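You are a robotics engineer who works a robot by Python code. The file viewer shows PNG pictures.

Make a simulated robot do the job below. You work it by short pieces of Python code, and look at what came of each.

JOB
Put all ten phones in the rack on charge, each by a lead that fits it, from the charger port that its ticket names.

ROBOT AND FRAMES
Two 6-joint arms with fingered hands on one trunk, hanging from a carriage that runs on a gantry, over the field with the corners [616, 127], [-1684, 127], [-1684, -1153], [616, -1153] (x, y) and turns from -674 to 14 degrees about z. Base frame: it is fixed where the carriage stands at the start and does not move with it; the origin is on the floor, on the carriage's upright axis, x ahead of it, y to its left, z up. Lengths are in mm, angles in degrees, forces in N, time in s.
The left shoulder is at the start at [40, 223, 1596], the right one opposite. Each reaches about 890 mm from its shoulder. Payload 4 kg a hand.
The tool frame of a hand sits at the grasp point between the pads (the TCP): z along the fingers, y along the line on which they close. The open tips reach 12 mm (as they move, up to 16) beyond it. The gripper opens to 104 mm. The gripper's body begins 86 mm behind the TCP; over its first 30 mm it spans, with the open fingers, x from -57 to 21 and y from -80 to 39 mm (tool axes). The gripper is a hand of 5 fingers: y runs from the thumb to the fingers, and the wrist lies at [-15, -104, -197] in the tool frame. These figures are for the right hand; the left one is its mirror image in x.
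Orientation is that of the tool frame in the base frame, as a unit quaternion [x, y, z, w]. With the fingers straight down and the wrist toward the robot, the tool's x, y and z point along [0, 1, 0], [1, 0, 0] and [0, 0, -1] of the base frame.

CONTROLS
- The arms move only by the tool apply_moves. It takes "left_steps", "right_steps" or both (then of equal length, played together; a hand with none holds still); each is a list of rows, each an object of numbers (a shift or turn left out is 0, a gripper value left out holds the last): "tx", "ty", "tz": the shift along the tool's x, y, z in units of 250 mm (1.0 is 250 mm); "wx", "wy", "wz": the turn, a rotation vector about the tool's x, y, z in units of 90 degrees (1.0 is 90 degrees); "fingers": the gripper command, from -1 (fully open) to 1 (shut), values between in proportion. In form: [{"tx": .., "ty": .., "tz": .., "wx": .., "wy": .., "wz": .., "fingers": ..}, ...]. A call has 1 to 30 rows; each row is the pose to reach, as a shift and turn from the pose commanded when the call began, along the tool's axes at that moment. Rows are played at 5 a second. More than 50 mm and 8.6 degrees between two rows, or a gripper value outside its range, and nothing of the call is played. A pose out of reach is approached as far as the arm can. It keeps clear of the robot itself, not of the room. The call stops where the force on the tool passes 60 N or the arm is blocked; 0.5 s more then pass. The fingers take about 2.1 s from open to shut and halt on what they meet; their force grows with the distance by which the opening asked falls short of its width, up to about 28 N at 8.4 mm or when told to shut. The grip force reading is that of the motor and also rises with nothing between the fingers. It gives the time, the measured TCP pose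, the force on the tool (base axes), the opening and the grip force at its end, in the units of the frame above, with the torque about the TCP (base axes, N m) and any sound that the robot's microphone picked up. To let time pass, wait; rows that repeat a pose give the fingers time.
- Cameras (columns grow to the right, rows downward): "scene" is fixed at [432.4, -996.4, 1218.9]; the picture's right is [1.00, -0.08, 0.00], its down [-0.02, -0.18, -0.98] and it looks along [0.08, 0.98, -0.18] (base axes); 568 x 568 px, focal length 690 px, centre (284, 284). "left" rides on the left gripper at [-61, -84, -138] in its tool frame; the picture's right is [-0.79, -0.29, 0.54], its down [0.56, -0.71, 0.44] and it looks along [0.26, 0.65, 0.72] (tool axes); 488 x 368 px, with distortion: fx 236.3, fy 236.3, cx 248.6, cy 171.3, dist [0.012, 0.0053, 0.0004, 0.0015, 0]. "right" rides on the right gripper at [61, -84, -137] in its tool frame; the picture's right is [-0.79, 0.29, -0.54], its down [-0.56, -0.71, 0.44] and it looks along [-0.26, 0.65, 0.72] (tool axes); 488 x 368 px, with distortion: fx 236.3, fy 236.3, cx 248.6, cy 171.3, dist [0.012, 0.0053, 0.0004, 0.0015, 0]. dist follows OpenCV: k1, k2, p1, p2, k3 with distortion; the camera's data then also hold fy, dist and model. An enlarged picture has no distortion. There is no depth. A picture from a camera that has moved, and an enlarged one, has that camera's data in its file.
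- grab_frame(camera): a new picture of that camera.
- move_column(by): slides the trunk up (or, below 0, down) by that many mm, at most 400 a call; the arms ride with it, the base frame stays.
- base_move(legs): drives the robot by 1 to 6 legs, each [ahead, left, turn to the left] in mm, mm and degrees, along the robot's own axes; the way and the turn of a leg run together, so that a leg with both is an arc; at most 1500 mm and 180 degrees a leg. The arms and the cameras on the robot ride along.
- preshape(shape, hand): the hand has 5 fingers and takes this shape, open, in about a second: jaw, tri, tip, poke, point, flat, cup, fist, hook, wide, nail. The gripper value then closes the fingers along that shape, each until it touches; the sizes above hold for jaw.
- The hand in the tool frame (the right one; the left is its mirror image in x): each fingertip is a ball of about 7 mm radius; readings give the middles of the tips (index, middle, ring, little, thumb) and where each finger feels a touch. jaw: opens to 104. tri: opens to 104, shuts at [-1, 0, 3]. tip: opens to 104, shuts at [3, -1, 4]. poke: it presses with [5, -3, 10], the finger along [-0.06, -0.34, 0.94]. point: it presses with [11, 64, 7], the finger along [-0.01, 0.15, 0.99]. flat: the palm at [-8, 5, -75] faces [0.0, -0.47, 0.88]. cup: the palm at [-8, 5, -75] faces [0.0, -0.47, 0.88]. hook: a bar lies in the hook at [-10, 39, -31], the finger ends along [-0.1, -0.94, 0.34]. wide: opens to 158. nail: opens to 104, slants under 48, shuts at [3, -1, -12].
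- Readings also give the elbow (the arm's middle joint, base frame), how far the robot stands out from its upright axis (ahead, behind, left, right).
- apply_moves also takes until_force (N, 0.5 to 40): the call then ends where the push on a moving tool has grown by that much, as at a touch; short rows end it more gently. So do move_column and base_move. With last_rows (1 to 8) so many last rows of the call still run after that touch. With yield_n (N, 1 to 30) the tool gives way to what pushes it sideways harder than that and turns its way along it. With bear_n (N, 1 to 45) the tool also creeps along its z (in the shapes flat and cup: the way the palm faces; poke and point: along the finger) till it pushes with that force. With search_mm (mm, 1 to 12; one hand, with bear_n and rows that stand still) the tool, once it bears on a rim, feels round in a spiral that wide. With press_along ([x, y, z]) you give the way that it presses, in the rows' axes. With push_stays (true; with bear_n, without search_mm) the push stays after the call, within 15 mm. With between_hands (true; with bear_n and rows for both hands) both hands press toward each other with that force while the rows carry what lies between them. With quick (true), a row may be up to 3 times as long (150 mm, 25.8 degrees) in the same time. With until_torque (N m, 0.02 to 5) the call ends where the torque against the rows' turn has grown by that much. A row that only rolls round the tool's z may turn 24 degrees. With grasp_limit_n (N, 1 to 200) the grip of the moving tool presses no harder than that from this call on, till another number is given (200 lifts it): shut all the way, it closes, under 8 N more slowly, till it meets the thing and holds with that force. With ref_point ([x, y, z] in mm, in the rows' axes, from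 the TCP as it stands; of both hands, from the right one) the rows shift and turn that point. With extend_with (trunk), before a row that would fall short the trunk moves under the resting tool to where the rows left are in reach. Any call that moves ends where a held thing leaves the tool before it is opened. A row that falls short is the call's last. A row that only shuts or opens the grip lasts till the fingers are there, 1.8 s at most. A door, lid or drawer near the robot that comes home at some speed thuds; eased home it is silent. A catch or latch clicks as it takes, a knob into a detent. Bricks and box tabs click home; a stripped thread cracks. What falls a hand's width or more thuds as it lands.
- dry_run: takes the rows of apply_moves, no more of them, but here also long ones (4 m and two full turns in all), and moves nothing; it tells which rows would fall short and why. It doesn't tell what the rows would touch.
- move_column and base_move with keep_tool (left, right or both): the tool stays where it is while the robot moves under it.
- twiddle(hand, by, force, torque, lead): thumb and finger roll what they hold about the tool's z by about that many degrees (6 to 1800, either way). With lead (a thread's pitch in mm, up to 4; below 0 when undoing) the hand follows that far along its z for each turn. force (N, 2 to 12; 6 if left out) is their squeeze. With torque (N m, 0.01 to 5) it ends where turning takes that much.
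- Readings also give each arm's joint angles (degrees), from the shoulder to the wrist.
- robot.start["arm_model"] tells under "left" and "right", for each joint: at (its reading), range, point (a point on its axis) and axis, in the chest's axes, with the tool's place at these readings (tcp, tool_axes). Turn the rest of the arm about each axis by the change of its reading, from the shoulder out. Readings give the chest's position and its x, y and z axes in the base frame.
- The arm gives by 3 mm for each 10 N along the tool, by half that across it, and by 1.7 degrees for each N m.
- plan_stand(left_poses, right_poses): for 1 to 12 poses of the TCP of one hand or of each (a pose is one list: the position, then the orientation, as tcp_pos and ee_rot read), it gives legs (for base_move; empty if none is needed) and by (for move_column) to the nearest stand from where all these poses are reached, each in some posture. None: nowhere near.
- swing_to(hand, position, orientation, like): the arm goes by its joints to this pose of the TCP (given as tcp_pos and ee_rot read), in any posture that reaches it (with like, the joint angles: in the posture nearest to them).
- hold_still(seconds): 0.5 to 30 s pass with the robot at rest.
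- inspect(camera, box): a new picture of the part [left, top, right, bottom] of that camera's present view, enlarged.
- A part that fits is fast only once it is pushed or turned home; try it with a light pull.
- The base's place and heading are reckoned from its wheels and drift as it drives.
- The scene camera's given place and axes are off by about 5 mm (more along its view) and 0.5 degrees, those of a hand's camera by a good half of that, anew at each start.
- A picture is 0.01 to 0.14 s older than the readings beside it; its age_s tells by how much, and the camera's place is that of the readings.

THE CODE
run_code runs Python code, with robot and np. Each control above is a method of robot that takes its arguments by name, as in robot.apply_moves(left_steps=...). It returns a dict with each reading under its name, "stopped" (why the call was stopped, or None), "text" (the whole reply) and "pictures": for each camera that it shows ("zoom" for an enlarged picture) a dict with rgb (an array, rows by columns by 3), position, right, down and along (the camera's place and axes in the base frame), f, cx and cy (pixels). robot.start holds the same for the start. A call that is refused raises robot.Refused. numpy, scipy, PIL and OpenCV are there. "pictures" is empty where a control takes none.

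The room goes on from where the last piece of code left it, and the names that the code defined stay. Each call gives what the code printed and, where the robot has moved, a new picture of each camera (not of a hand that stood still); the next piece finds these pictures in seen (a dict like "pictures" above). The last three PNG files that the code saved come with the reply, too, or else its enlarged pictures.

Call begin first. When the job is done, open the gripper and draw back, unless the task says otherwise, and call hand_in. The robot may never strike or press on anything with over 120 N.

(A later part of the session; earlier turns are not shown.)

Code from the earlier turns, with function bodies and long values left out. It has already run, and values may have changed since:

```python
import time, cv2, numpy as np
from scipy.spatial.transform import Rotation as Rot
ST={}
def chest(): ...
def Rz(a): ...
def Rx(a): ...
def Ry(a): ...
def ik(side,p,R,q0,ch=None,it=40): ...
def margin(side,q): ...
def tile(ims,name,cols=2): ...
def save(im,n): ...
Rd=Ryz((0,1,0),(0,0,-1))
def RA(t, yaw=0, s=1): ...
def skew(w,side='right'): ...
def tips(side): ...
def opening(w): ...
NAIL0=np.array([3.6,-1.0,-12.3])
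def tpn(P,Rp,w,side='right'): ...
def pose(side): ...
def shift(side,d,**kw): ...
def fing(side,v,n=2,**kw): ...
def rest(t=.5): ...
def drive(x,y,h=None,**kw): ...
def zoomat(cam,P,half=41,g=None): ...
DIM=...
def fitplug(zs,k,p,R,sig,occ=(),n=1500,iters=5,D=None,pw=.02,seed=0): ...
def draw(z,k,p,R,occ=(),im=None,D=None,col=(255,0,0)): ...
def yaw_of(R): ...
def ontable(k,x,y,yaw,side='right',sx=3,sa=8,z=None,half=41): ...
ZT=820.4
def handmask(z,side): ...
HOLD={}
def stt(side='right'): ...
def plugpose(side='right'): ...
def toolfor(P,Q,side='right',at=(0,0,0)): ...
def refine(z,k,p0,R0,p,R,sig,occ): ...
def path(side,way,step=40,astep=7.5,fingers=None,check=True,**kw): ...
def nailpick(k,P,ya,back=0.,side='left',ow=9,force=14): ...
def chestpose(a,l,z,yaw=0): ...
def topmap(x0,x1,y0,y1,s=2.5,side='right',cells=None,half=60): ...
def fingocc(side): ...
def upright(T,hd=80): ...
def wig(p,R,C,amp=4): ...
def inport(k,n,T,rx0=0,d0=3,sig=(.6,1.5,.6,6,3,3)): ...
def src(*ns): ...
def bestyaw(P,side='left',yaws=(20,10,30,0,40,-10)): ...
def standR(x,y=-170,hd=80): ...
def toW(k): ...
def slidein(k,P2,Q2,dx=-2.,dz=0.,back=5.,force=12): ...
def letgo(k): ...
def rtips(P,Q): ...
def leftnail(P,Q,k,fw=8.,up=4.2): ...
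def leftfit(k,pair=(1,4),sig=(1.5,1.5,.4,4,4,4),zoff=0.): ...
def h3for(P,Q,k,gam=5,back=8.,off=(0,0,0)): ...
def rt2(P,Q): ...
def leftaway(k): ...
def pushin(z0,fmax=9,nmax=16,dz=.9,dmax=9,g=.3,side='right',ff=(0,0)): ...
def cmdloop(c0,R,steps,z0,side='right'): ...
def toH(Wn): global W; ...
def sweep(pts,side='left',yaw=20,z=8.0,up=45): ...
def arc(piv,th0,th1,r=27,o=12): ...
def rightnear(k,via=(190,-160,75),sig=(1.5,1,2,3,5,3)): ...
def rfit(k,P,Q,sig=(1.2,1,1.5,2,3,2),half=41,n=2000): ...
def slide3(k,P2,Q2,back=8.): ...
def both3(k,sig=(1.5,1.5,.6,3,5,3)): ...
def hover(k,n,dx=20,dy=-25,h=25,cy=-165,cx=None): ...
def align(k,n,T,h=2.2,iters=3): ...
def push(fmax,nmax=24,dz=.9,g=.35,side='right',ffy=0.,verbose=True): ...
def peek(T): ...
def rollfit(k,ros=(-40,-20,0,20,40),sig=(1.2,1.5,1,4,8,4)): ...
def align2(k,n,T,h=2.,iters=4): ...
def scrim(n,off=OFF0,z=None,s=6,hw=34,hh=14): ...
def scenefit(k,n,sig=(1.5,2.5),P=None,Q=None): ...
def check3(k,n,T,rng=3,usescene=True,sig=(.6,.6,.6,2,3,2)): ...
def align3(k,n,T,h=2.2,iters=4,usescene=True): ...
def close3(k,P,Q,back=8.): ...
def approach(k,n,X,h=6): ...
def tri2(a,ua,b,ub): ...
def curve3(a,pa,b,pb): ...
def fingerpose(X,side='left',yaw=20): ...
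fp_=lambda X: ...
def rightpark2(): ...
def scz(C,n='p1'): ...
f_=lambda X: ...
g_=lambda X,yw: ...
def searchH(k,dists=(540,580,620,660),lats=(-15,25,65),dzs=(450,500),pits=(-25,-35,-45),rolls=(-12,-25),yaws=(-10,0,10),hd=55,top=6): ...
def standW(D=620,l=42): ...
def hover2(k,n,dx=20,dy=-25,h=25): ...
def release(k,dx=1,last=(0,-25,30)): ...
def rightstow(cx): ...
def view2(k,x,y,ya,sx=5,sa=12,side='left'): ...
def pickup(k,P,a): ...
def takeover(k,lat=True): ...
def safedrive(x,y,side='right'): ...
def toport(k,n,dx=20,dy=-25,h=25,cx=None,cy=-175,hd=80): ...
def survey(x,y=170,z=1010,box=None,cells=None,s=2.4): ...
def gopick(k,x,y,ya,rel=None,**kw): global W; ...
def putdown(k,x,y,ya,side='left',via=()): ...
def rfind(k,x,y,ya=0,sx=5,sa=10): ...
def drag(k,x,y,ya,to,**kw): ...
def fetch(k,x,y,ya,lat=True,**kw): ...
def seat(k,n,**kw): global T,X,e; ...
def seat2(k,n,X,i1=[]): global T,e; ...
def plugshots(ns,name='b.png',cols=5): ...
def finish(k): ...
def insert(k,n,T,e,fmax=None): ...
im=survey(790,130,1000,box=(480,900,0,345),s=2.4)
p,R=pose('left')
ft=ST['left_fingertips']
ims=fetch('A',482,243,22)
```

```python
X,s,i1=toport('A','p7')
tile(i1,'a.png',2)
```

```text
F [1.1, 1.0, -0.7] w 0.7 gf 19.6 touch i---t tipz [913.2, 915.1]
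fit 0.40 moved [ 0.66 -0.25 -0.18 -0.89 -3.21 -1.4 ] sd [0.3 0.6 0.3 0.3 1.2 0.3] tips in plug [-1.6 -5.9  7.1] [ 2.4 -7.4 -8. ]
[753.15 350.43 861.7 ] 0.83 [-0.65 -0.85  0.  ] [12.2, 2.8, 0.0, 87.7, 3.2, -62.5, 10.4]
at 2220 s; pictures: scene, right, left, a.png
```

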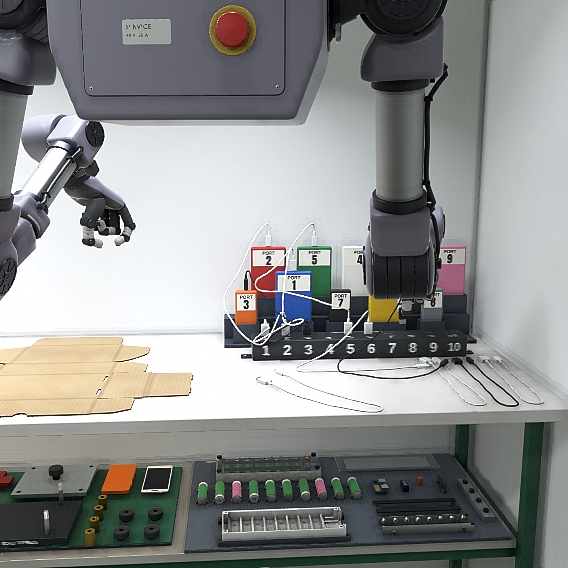

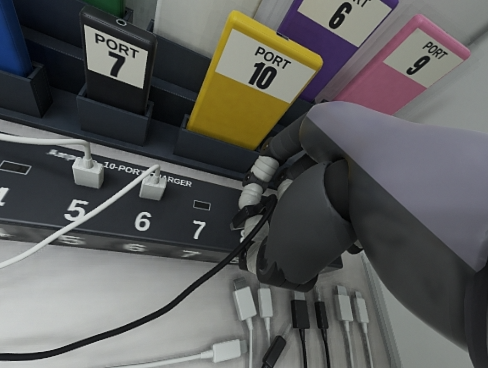

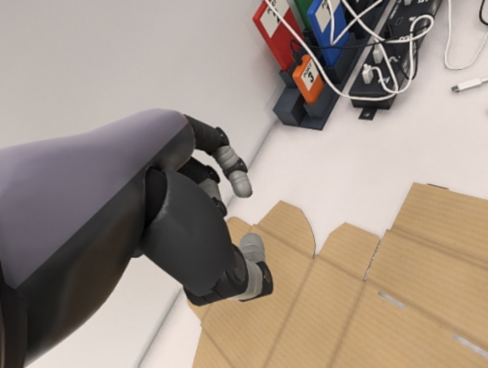

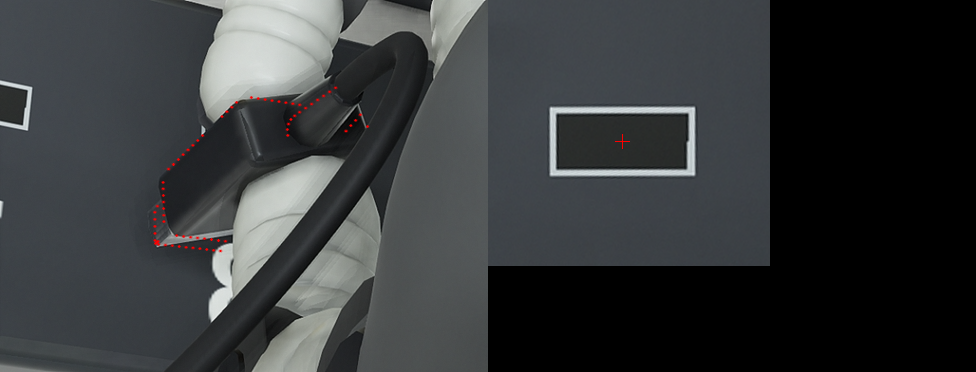

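```python
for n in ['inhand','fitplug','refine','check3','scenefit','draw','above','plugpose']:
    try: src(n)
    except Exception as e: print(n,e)
P,Q=plugpose();z=zoomat('right',P);save(z['rgb'],'a.png')
```

```text
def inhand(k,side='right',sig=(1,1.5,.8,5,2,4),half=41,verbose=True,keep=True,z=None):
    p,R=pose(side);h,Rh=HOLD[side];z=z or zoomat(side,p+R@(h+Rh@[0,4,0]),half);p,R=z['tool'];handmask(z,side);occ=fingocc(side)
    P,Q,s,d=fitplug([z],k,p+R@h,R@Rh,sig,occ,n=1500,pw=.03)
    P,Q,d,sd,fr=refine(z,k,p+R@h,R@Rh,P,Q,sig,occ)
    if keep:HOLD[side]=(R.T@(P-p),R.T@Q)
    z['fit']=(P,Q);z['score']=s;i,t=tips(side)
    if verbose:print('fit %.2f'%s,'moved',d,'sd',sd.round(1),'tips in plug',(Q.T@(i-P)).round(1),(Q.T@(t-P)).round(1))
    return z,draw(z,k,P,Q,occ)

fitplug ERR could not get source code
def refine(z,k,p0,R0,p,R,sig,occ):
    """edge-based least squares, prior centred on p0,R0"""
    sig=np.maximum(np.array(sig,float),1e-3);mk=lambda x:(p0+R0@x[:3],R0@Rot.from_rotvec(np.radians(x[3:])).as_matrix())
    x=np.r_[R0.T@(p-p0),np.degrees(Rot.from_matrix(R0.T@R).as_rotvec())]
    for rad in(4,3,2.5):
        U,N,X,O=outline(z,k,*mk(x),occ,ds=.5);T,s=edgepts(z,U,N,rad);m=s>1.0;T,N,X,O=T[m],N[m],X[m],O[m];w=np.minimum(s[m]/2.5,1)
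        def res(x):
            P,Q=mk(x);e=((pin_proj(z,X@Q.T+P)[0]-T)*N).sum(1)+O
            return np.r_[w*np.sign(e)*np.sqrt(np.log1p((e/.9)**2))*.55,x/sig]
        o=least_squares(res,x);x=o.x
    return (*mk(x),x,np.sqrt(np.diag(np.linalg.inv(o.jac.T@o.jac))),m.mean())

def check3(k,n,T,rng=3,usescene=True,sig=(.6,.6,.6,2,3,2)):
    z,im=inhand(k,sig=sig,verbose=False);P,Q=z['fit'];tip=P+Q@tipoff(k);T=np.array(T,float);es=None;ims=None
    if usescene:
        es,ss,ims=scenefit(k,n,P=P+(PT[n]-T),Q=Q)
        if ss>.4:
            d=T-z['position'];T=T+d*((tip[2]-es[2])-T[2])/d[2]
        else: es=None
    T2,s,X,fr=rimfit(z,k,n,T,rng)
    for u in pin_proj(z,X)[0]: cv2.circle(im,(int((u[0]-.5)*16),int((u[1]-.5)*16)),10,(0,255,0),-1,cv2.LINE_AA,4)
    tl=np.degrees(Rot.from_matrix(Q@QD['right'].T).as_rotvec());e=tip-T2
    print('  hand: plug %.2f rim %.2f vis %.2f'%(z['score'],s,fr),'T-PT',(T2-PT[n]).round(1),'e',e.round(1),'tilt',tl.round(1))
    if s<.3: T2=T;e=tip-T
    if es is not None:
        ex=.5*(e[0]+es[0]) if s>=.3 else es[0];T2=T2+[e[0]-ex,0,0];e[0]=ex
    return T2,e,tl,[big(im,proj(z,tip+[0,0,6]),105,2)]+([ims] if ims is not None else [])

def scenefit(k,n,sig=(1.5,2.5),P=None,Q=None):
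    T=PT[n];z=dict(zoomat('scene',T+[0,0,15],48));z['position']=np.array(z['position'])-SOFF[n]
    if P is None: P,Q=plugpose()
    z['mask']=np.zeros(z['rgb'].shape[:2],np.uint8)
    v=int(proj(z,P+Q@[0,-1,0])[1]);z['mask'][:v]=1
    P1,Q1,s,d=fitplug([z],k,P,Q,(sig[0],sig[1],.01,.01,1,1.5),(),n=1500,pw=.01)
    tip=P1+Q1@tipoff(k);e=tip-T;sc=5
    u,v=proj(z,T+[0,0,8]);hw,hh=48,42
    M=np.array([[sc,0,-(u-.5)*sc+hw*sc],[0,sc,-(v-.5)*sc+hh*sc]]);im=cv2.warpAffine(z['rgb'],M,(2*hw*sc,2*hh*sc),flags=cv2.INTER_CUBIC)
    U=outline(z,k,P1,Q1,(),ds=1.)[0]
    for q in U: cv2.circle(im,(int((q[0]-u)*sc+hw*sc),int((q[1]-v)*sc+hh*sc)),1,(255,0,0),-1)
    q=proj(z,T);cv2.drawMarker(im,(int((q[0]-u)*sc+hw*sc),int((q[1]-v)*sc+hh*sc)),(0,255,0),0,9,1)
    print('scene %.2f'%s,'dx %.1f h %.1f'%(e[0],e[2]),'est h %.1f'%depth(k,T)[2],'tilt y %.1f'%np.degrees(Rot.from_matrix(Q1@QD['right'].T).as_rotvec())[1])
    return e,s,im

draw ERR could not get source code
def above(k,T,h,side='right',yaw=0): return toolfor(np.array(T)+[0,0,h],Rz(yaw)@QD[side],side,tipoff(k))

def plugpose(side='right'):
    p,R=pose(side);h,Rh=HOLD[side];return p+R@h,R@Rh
at 2220 s; pictures: a.png
```

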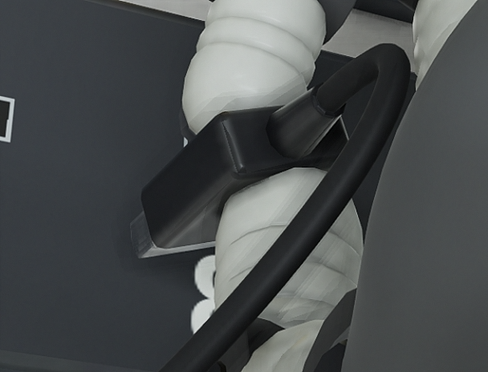

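```python
p,R=pose('right');P,Q=plugpose();z=zoomat('right',P+Q@[0,4,0],41);handmask(z,'right');occ=fingocc('right');out=[];FITS=[]
for a in(-24,-12,0,12,24):
    P1,Q1,s,d=fitplug([z],'A',P,Q@Ry(a),(1.5,1.5,1.2,4,6,4),occ,n=3000,pw=.01)
    P1,Q1,d2,sd,fr=refine(z,'A',P1,Q1,P1,Q1,(1,1,1,3,3,3),occ)
    i,t=tips('right');print(a,round(s,2),(Q.T@(P1-P)).round(1),np.degrees(Rot.from_matrix(Q.T@Q1).as_rotvec()).round(1),(Q1.T@(i-P1)).round(1),(Q1.T@(t-P1)).round(1))
    out.append(draw(z,'A',P1,Q1,occ));FITS.append((P1,Q1))
tile(out,'a.png',3)
```

```text
-24 0.7 [0.4 1.5 1.9] [ -0.5 -14.3   0.8] [-0.8 -7.3  5.5] [ -0.7  -8.7 -10.2]
-12 0.72 [0.5 1.6 1.9] [ -0.5 -14.1   0.8] [-0.8 -7.4  5.5] [ -0.7  -8.8 -10.2]
0 0.69 [-0.1  0.2  1.3] [ -0.2 -14.1   0.3] [-0.1 -6.1  6. ] [ 0.1 -7.6 -9.7]
12 0.53 [ 0.1 -1.1  0.9] [  0.7 -11.6  -3.6] [-0.  -4.8  6.5] [ 0.9 -6.3 -9.2]
24 0.32 [0.  0.1 0. ] [-4.2 10.4 -0.9] [-2.8 -6.4  6.2] [ 3.9 -6.8 -8. ]
at 2220 s; pictures: a.png
```

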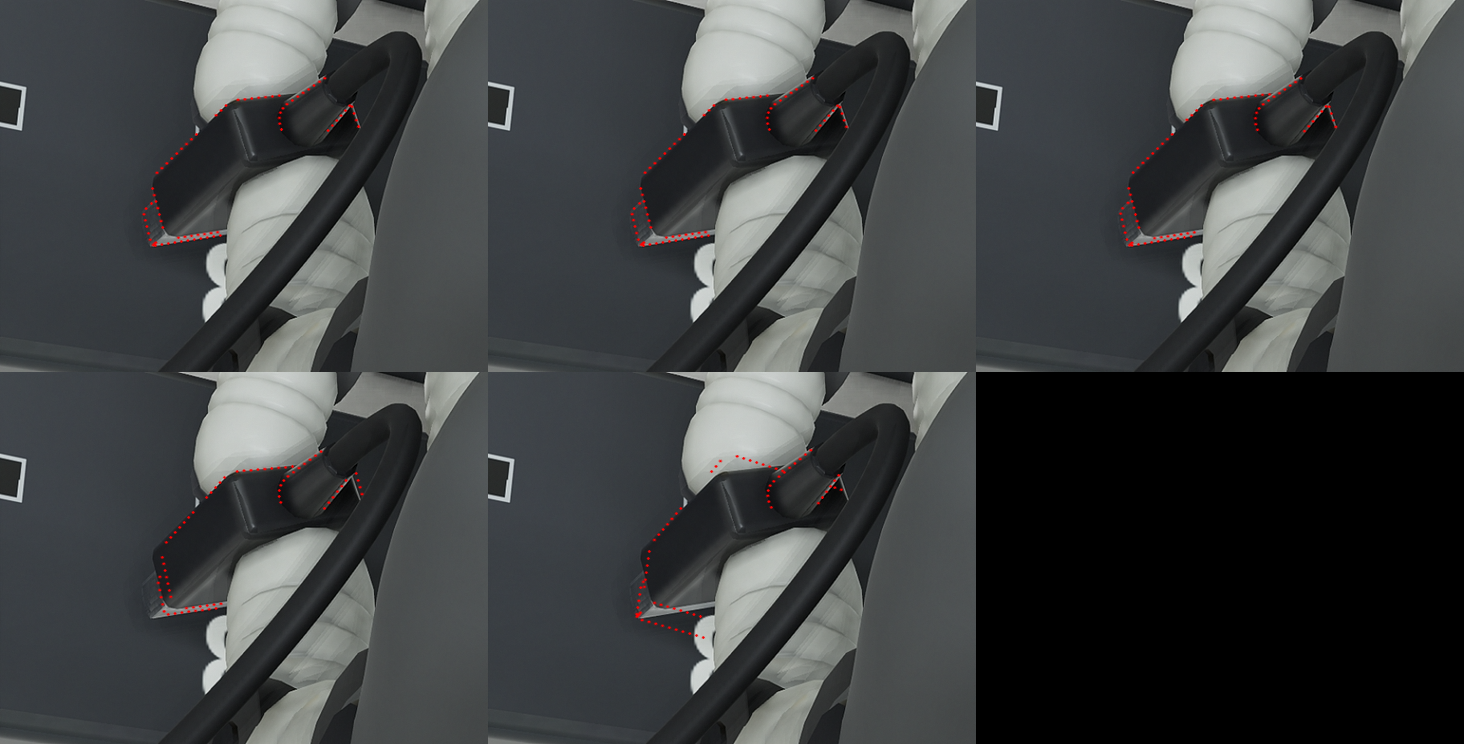

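```python
def multifit(k,angs=(-14,0,14)):
    p,R=pose('right');P,Q=plugpose();z=zoomat('right',P+Q@[0,4,0],41);handmask(z,'right');occ=fingocc('right');best=None
    for a in angs:
        P1,Q1,s,d=fitplug([z],k,P,Q@Ry(a),(1.,1.,1.,3,6,3),occ,n=2500,pw=.02)
        P1,Q1,d2,sd,fr=refine(z,k,P1,Q1,P1,Q1,(.7,.7,.7,3,3,3),occ)
        if best is None or s>best[0]: best=(s,P1,Q1)
    s,P1,Q1=best;i,t=tips('right');print('multi',round(s,2),(Q.T@(P1-P)).round(1),np.degrees(Rot.from_matrix(Q.T@Q1).as_rotvec()).round(1),(Q1.T@(i-P1)).round(1),(Q1.T@(t-P1)).round(1))
    HOLD['right']=(R.T@(P1-p),R.T@Q1);return s,draw(z,k,P1,Q1,occ)
P1,Q1=FITS[2];p,R=pose('right');HOLD['right']=(R.T@(P1-p),R.T@Q1)
ok=seat2('A','p7',X)
```

```text
scene 0.70 dx -0.5 h 9.7 est h 8.6 tilt y -0.3
  hand: plug 0.64 rim 1.17 vis 0.70 T-PT [-0.   0.  -1.1] e [-0.4 -1.2  9.7] tilt [-0.2  0.4  1.1]
scene 0.57 dx -1.3 h 1.1 est h 0.5 tilt y 0.4
  hand: plug 0.67 rim 0.89 vis 0.44 T-PT [ 0.7  0.  -0.6] e [-1.   0.2  1.1] tilt [-0.   0.  -0.1]
scene 0.56 dx -0.3 h 2.5 est h 1.8 tilt y 0.4
  hand: plug 0.66 rim 1.00 vis 0.52 T-PT [ 0.6 -0.  -0.8] e [-0.2  0.2  2.5] tilt [0.  0.2 0.1]
scene 0.50 dx 0.1 h -3.5 est h -9.6 tilt y -0.2
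   >> heard: snap
0.9/-1.4:(-1,-0,9.4) 1.8/-1.3:(-0,0,9.2) 2.7/0.6:(-1,-1,11.3) 3.6/0.9:(-1,-1,11.9) 4.5/0.6:(-1,-1,12.9) 5.4/0.7:(0,-0,12.9) 6.3/4.4:(0,1,9.9) 7.2/6.8:(0,-0,9.9) | lat [-1.1 -0.7] gf 20.7
SNAP
at 2243 s; pictures: scene, right, a.png
```

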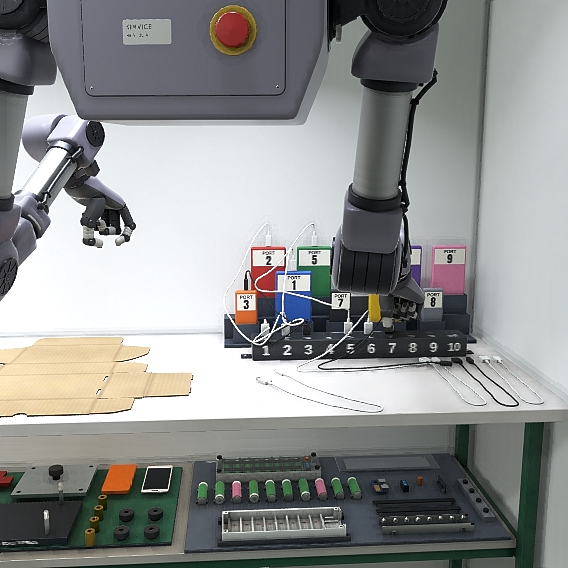

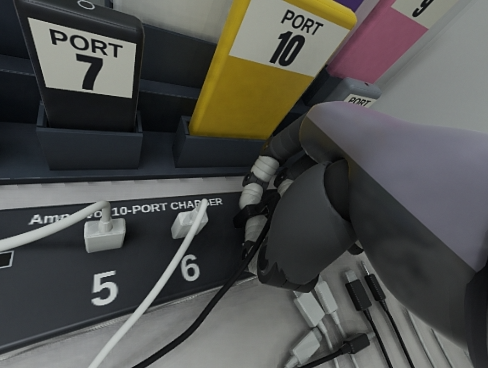

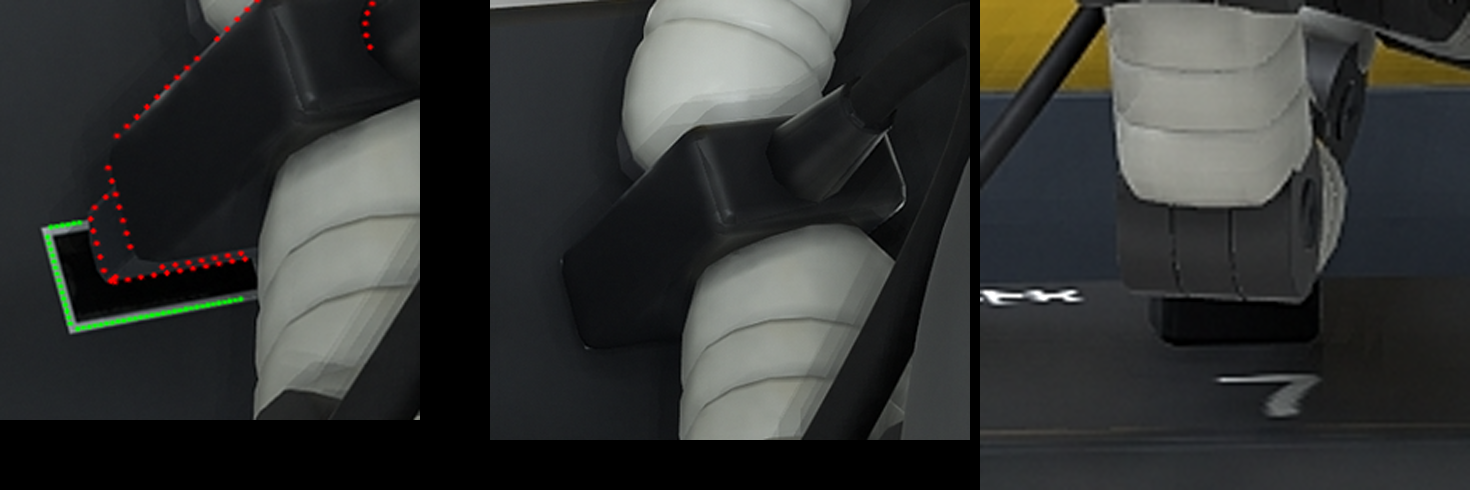

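```python
release('A')
im=survey(800,130,1000,box=(540,960,15,345),s=2.4)
save(im,'a.png')
```

```text
F [1.7, 3.1, 3.7] w 0.4 gf 19.1 touch i---t tipz [874.8, 875.4]
F [0.8, -0.3, -0.5] w 17.3 gf 0.1 touch None tipz [925.0, 925.9]
at 2256 s; pictures: scene, right, a.png
```

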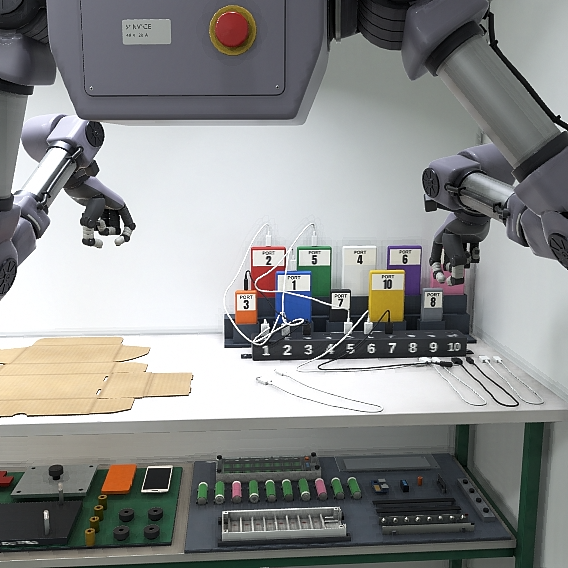

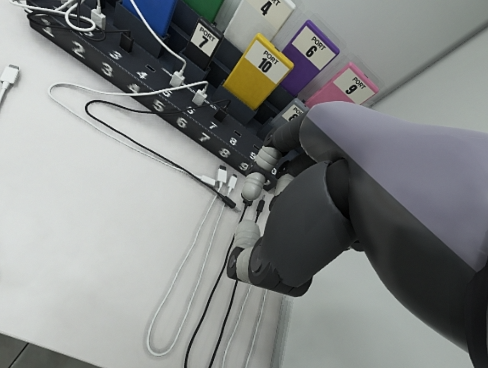

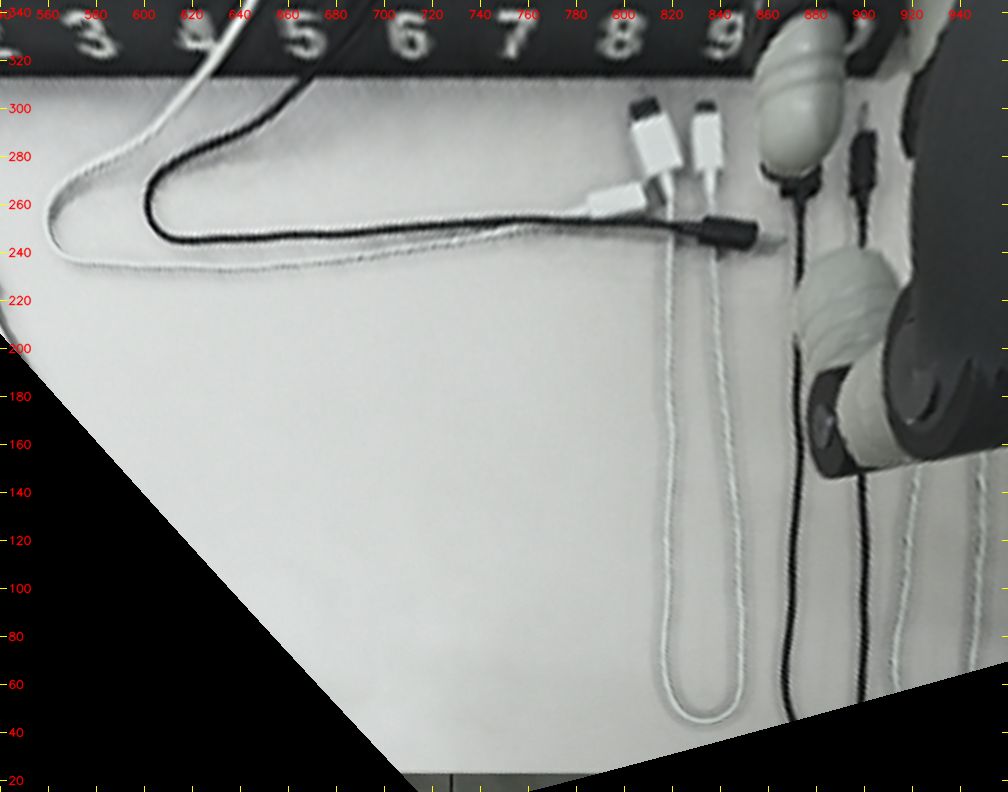

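```python
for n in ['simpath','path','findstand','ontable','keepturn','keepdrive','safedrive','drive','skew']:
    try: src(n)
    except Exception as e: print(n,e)
print(chest(),ST['right_joint angles'])
print(robot.start['arm_model']['right'])
```

```text
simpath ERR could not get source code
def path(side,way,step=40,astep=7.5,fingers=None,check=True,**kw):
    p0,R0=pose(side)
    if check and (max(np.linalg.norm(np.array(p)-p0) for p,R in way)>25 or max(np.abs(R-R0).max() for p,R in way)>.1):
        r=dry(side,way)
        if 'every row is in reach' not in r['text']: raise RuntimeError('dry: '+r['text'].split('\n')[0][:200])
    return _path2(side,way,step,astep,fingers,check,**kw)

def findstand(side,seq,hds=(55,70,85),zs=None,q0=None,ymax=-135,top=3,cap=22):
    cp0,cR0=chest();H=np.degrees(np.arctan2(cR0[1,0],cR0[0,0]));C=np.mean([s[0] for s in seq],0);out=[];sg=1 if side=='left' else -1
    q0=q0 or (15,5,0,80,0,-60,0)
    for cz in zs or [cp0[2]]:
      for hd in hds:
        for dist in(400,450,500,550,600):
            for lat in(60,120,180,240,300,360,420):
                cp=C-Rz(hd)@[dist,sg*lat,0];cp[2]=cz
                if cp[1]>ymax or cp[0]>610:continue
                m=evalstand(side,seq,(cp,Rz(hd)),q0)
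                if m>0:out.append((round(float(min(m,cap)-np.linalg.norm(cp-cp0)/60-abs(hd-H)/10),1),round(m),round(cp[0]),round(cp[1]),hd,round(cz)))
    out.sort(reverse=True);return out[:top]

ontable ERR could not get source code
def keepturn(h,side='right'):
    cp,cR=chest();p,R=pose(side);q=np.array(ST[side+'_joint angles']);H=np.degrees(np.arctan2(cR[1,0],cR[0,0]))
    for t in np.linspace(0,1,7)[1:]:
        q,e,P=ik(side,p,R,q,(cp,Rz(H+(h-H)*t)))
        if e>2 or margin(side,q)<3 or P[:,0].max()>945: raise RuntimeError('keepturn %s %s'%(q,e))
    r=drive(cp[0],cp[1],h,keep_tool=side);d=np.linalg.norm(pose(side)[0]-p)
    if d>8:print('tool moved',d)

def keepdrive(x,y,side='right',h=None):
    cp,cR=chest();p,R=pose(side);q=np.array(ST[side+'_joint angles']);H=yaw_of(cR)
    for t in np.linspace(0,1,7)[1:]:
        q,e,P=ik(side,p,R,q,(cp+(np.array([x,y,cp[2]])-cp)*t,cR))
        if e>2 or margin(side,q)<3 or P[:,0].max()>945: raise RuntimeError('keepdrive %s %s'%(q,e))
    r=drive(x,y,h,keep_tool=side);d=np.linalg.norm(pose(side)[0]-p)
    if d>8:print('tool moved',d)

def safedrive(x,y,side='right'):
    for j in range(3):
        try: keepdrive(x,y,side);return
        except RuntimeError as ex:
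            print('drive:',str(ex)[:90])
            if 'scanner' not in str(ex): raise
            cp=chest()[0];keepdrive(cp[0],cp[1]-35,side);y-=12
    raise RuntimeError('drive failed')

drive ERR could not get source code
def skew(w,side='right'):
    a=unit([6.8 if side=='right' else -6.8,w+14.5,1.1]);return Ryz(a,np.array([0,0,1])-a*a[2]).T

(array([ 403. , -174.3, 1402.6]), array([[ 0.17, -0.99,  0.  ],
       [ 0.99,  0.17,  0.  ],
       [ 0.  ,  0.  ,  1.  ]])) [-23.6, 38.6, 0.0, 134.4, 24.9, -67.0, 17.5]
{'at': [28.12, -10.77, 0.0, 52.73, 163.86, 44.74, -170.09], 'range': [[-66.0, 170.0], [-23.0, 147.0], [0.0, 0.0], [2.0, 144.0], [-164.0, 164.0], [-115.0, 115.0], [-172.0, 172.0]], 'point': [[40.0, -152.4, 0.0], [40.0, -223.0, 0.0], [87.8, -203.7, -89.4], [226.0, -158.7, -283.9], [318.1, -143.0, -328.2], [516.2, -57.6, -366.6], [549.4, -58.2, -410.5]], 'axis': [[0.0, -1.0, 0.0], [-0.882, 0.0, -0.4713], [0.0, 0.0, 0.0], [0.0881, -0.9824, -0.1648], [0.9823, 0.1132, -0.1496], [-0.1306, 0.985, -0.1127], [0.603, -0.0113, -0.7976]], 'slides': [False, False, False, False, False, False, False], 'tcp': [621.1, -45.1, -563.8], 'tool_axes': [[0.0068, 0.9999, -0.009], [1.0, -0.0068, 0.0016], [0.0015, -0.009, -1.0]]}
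at 2256 s; pictures: none, as the robot has not moved
```

```python
q0=np.array(ST['right_joint angles'])
def trial(side,seq,cx,cy,hd,cz=1402,q=None):
    q=np.array(ST[side+'_joint angles']) if q is None else q;out=[]
    for p,R in seq:
        q,e,Pj=ik(side,p,R,q,(np.array([cx,cy,cz]),Rz(hd)));out.append((round(e,1),round(margin(side,q)),round(Pj[:,0].max())))
    return out,q.round()
for cx in (400,440,480): print(cx,trial('right',[tpn((850,248,ZT+7),RA(0,85),8.5,'right')],cx,-180,80))
for hd in (80,95,110):
  for cx in (300,380,460,540):
    print(hd,cx,trial('right',[tpn((735,170,ZT+7),RA(0,y),8.5,'right') for y in(90,120,150,165,180)],cx,-185,hd))
```

```text
400 ([(np.float64(0.0), 34, 841)], array([  2.,  11.,   0.,  80.,   3., -44.,  14.]))
440 ([(np.float64(0.0), 29, 841)], array([  1.,   6.,   0.,  83.,  -3., -45.,  15.]))
480 ([(np.float64(0.2), 24, 841)], array([ -1.,   1.,   0.,  85.,  -9., -46.,  16.]))
80 300 ([(np.float64(0.0), 38, 733), (np.float64(0.1), 47, 781), (np.float64(0.0), 49, 827), (np.float64(0.1), 38, 841), (np.float64(0.1), 27, 848)], array([ 15.,  25.,   0.,  67.,  64., -88., -96.]))
80 380 ([(np.float64(0.0), 25, 733), (np.float64(0.0), 35, 781), (np.float64(0.0), 42, 827), (np.float64(0.1), 38, 841), (np.float64(0.1), 28, 848)], array([  8.,  18.,   0.,  81.,  57., -87., -87.]))
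80 460 ([(np.float64(0.0), 11, 733), (np.float64(0.0), 21, 781), (np.float64(0.0), 29, 827), (np.float64(0.1), 31, 841), (np.float64(0.1), 27, 848)], array([  4.,   8.,   0.,  88.,  47., -88., -83.]))
80 540 ([(np.float64(20.6), 0, 767), (np.float64(0.2), 7, 781), (np.float64(0.0), 15, 827), (np.float64(0.1), 18, 841), (np.float64(0.1), 19, 848)], array([  2.,  -4.,   0.,  92.,  35., -89., -83.]))
95 300 ([(np.float64(0.0), 36, 733), (np.float64(0.2), 35, 781), (np.float64(0.0), 43, 827), (np.float64(0.0), 49, 841), (np.float64(0.2), 46, 848)], array([ -9.,  45.,   0.,  79.,  89., -69., -91.]))
95 380 ([(np.float64(0.0), 38, 733), (np.float64(0.0), 37, 781), (np.float64(0.1), 42, 827), (np.float64(0.3), 47, 841), (np.float64(0.2), 47, 848)], array([-13.,  38.,   0.,  92.,  78., -68., -79.]))
95 460 ([(np.float64(0.0), 23, 733), (np.float64(0.0), 35, 781), (np.float64(0.0), 37, 827), (np.float64(0.1), 40, 841), (np.float64(0.1), 44, 848)], array([-13.,  27.,   0., 100.,  63., -71., -72.]))
95 540 ([(np.float64(0.0), 8, 759), (np.float64(0.1), 18, 781), (np.float64(0.0), 30, 827), (np.float64(0.1), 34, 841), (np.float64(0.1), 35, 848)], array([-12.,  12.,   0., 103.,  49., -77., -69.]))
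110 300 ([(np.float64(0.3), 14, 777), (np.float64(34.4), 12, 798), (np.float64(0.1), 12, 837), (np.float64(0.0), 21, 841), (np.float64(0.1), 28, 848)], array([ -38.,   63.,    0.,   80.,  127.,  -45., -106.]))
110 380 ([(np.float64(0.3), 20, 796), (np.float64(0.1), 17, 837), (np.float64(0.3), 16, 882), (np.float64(0.1), 20, 889), (np.float64(0.0), 26, 883)], array([-40.,  59.,   0.,  96., 107., -37., -86.]))
110 460 ([(np.float64(0.1), 26, 788), (np.float64(0.1), 23, 849), (np.float64(0.1), 23, 908), (np.float64(0.2), 26, 926), (np.float64(0.0), 30, 929)], array([-36.,  46.,   0., 106.,  80., -42., -65.]))
110 540 ([(np.float64(0.0), 19, 770), (np.float64(0.1), 29, 833), (np.float64(0.0), 30, 904), (np.float64(0.1), 31, 928), (np.float64(0.1), 33, 939)], array([-30.,  30.,   0., 111.,  60., -53., -57.]))
at 2256 s; pictures: none, as the robot has not moved
```

```python
fing('right',opening(17.5))
Z=[]
for off in([-25,-25,60],[25,-5,50]):
    path('right',[tpn(np.array([845,248,ZT])+off,RA(0,85),8.5,'right')]);rest()
    P,a,s,im=ontable('P',843,248,-97,'right',sx=5,sa=12);print(P.round(1),round(a,1),round(s,2),pose('right')[0].round());Z.append(im)
zs=zoomat('scene',np.array([843,248,ZT+5]),48)
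tile(Z+[zs['rgb']],'a.png',3)
```

```text
[842.7 245.7 824.8] -97.6 0.51 [824. 224. 868.]
[843.5 244.9 824.8] -97.5 0.73 [873. 243. 858.]
at 2262 s; pictures: scene, right, a.png
```

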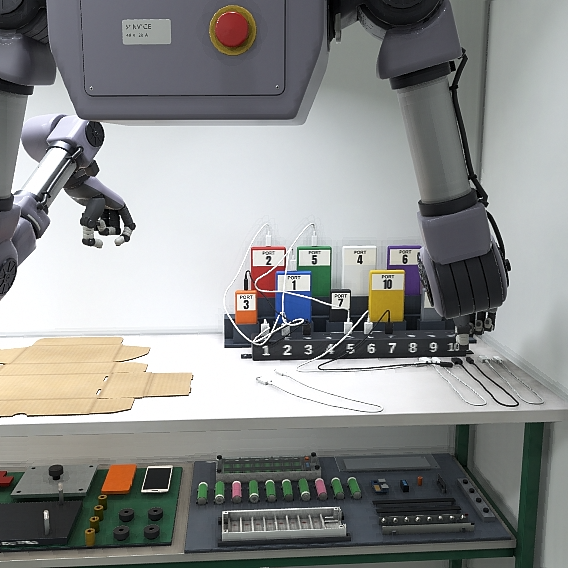

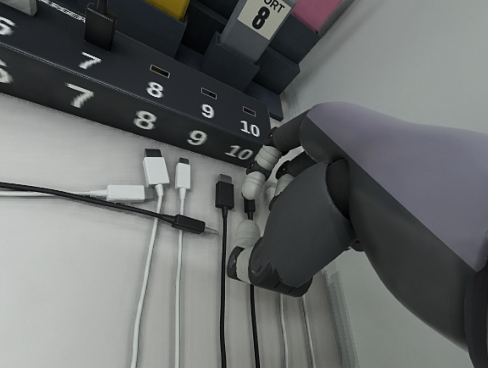

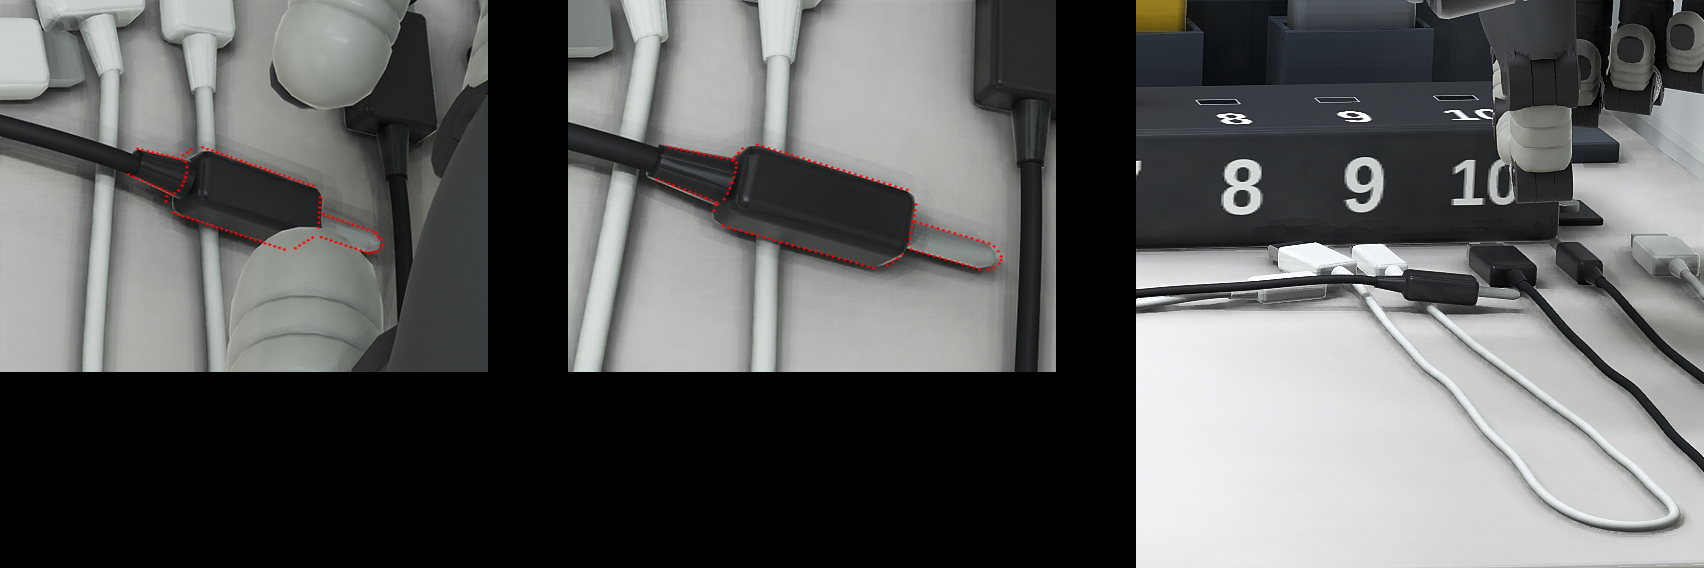

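```python
nailpick('P',np.array([842,243.3,ZT+4.35]),82.5,back=6.5,side='right',ow=10,force=10)
P,Q=plugpose('right');z=zoomat('right',P);save(z['rgb'],'a.png')
```

```text
F [0.6, -0.4, 0.9] w 18.1 gf 0.0 touch None tipz [829.6, 829.9]
F [-1.2, -0.3, 3.7] w 4.2 gf 5.0 touch i---t tipz [829.6, 830.1]
F [0.0, -0.7, -0.2] w 2.7 gf 9.8 touch i---t tipz [844.4, 844.8]
at 2269 s; pictures: scene, right, a.png
```

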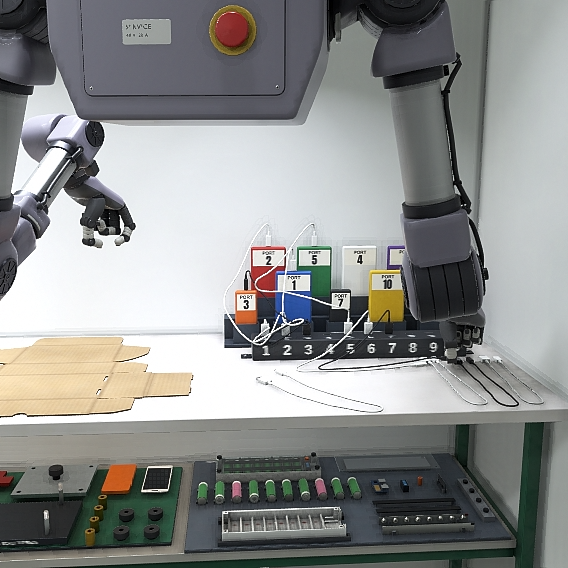

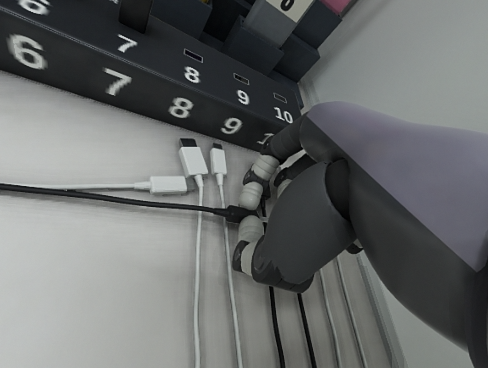

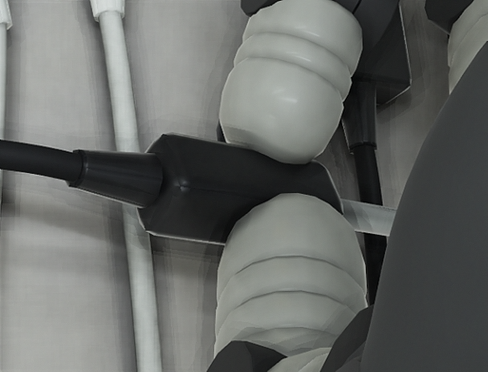

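```python
P,Q=plugpose('right');print(P.round(1))
path('right',[toolfor(P+[0,-5,10],Q,'right'),toolfor(np.array([800,205,ZT+32]),Rz(115),'right'),toolfor(np.array([760,175,ZT+32]),Rz(155),'right'),toolfor(np.array([738,165,ZT+25]),Rz(188),'right')],step=15,astep=6);rest();stt('right')
P,Q=plugpose('right');z=zoomat('right',P,70);save(z['rgb'],'a.png')
```

```text
[841.9 240.2 840.7]
F [-0.4, 0.0, 0.2] w 2.7 gf 10.0 touch i---t tipz [847.6, 848.6]
at 2274 s; pictures: scene, right, a.png
```

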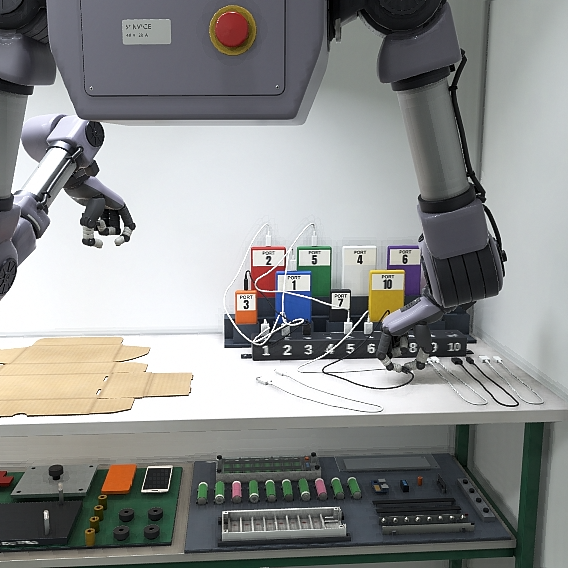

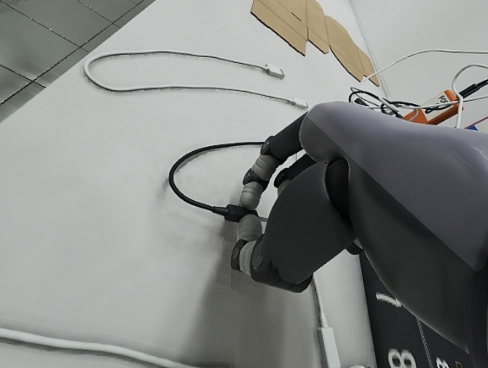

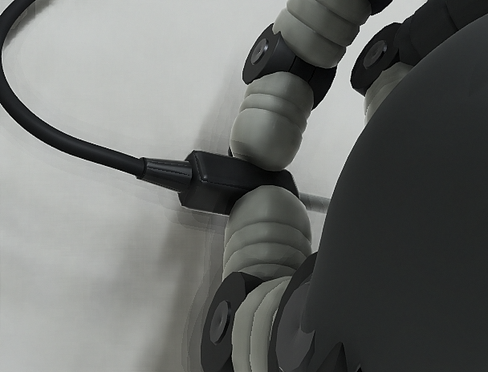

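```python
def lay(k,x,y,ya,side='right'):
    Q1=Rz(ya);zc=ZT+DIM[k]['t']/2
    path(side,[toolfor(np.array([x,y,zc+9]),Q1,side)],step=10)
    path(side,[toolfor(np.array([x,y,zc-1]),Q1,side)],step=1.2,until_force=1.5);stt(side)
    fing(side,opening(DIM[k]['w']+9),n=4);shift(side,[0,0,45],step=8)
lay('P',738,165,188)
path('right',[(np.array([760,130,940.]),RA(0,130)),(np.array([780,130,1000.]),Rd)]);rest()
im=topmap(520,900,15,345,2.4,'right',half=70);save(im,'a.png')
```

```text
F [0.6, 0.1, 1.6] w 2.8 gf 10.1 touch i---t tipz [827.1, 827.7]
at 2284 s; pictures: scene, right, a.png
```

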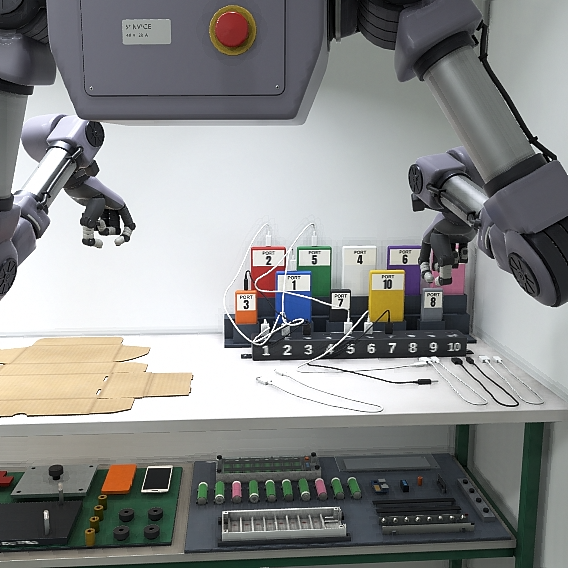

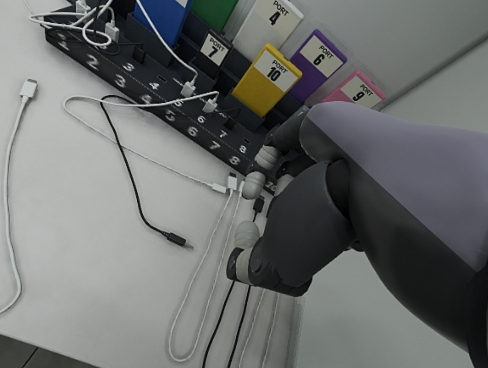

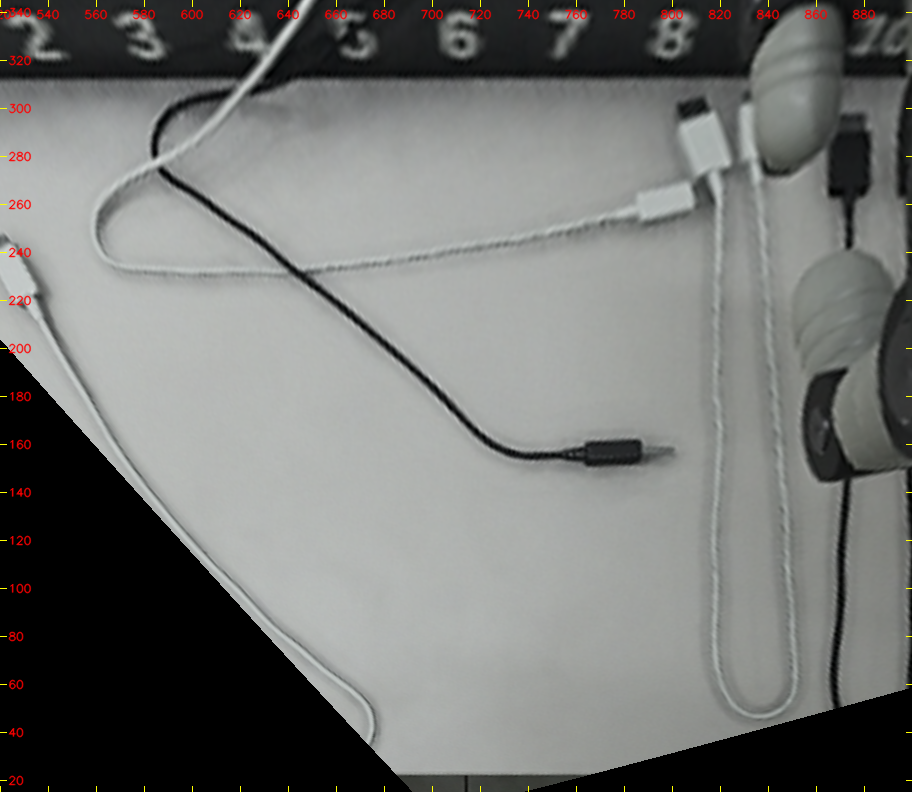

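```python
def ltrial(k,x,y,ya,cx,cy,hd,cz=1402):
    cp=np.array([cx,cy,cz]);H=Rz(hd);w=DIM[k]['w'];q=np.array([15.,5,0,80,0,-60,0]);Wr=cp+H@[605,22,-460]
    seq=[tpn(np.array([x-20,y-15,ZT+115]),RA(0,(ya+hd-30)/2),w,'left'),tpn(np.array([x,y,ZT+52])+Rz(ya)@[12,18,0],RA(0,ya),w,'left'),tpn(np.array([x,y,ZT+7]),RA(0,ya),w,'left'),tpn(np.array([x,y,ZT+70]),RA(0,ya),w,'left')]
    m=99;ey=-1e9
    for p,R in seq:
        q,e,Pj=ik('left',p,R,q,(cp,H))
        if e>1: return -1,0,q
        m=min(m,margin('left',q));ey=max(ey,Pj[:,1].max())
    return m,ey,q
def lsearch(k,x,y,ya,top=8,ymax=-150):
    out=[]
    for hd in(55,45,35,25,15,5):
        for cx in np.arange(x-620,min(x-100,496),40):
            for cy in np.arange(ymax,-420,-40):
                d=np.hypot(x-cx,y-cy)
                if d<380 or d>720: continue
                m,ey,q=ltrial(k,x,y,ya,cx,cy,hd)
                if m>8: out.append((round(min(m,22)-(55-hd)/8,1),round(m),hd,int(cx),int(cy),round(ey),q.round().tolist()))
    out.sort(reverse=True);return out[:top]
for o in lsearch('P',775,157,-89,top=14): print(o)
print(chestpose(420,270,1050,-25),ST['left_joint angles'],ST['stands out'])
```

```text
(np.float64(16.7), 22, 15, 315, -190, 270, [31.0, 6.0, 0.0, 62.0, 45.0, -93.0, -88.0])
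(np.float64(16.3), 21, 15, 315, -150, 270, [28.0, 2.0, 0.0, 68.0, 42.0, -94.0, -85.0])
(np.float64(16.2), 21, 15, 475, -270, 270, [6.0, 28.0, 0.0, 90.0, 68.0, -94.0, -84.0])
(np.float64(15.9), 21, 15, 475, -310, 270, [10.0, 31.0, 0.0, 83.0, 71.0, -94.0, -88.0])
(15.8, 30, 5, 435, -310, 270, [2.0, 43.0, 0.0, 83.0, 82.0, -83.0, -85.0])
(15.8, 29, 5, 475, -390, 270, [2.0, 50.0, 0.0, 71.0, 91.0, -84.0, -98.0])
(15.8, 29, 5, 435, -270, 270, [-1.0, 40.0, 0.0, 91.0, 79.0, -82.0, -80.0])
(15.8, 28, 5, 435, -350, 270, [6.0, 44.0, 0.0, 74.0, 84.0, -86.0, -92.0])
(15.8, 28, 5, 395, -230, 270, [5.0, 31.0, 0.0, 90.0, 70.0, -86.0, -77.0])
(15.8, 28, 5, 395, -270, 270, [7.0, 35.0, 0.0, 83.0, 74.0, -87.0, -82.0])
(15.8, 27, 5, 395, -190, 270, [3.0, 26.0, 0.0, 95.0, 65.0, -87.0, -74.0])
(15.8, 27, 5, 395, -310, 270, [11.0, 37.0, 0.0, 75.0, 76.0, -88.0, -87.0])
(15.8, 26, 5, 475, -350, 270, [-4.0, 50.0, 0.0, 81.0, 91.0, -80.0, -91.0])
(15.8, 26, 5, 435, -390, 270, [13.0, 45.0, 0.0, 62.0, 83.0, -89.0, -99.0])
(array([ 208.9 ,  285.71, 1050.  ]), array([[-0.82,  0.57,  0.  ],
       [ 0.57,  0.82,  0.  ],
       [ 0.  ,  0.  , -1.  ]])) [-1.3, 17.4, 0.0, 133.8, 28.5, -93.4, -7.2] [474.0, 114.0, 390.0, 472.0]
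at 2284 s; pictures: none, as the robot has not moved
```

```python
def extent(side,legs):
    cp,cR=chest();p,R=pose(side);q,e,Pj=ik(side,p,R,np.array(ST[side+'_joint angles']),(cp,cR));L=(np.r_[Pj,[p]]-cp)@cR;c=np.array([cp[0],cp[1],yaw_of(cR)]);mx=np.array([-1e9,-1e9])
    for g in legs:
        for t in np.linspace(0,1,9):
            u=c+(np.array(g)-c)*t;mx=np.maximum(mx,((L@Rz(u[2]).T)[:,:2]+u[:2]).max(0))
        c=np.array(g,float)
    return mx.round()
rightstow(400)
legs=[(300,-240,70),(300,-240,15),(315,-190,15)]
print(extent('right',legs),extent('left',legs))
assert extent('right',legs)[0]<900
for g in legs: drive(*g)
print(chest())
```

```text
[764. 195.] [649. 284.]
(array([ 314.7, -189. , 1402.2]), array([[ 0.69, -0.72,  0.  ],
       [ 0.72,  0.69,  0.  ],
       [ 0.  ,  0.  ,  1.  ]]))
at 2295 s; pictures: scene, right, left
```

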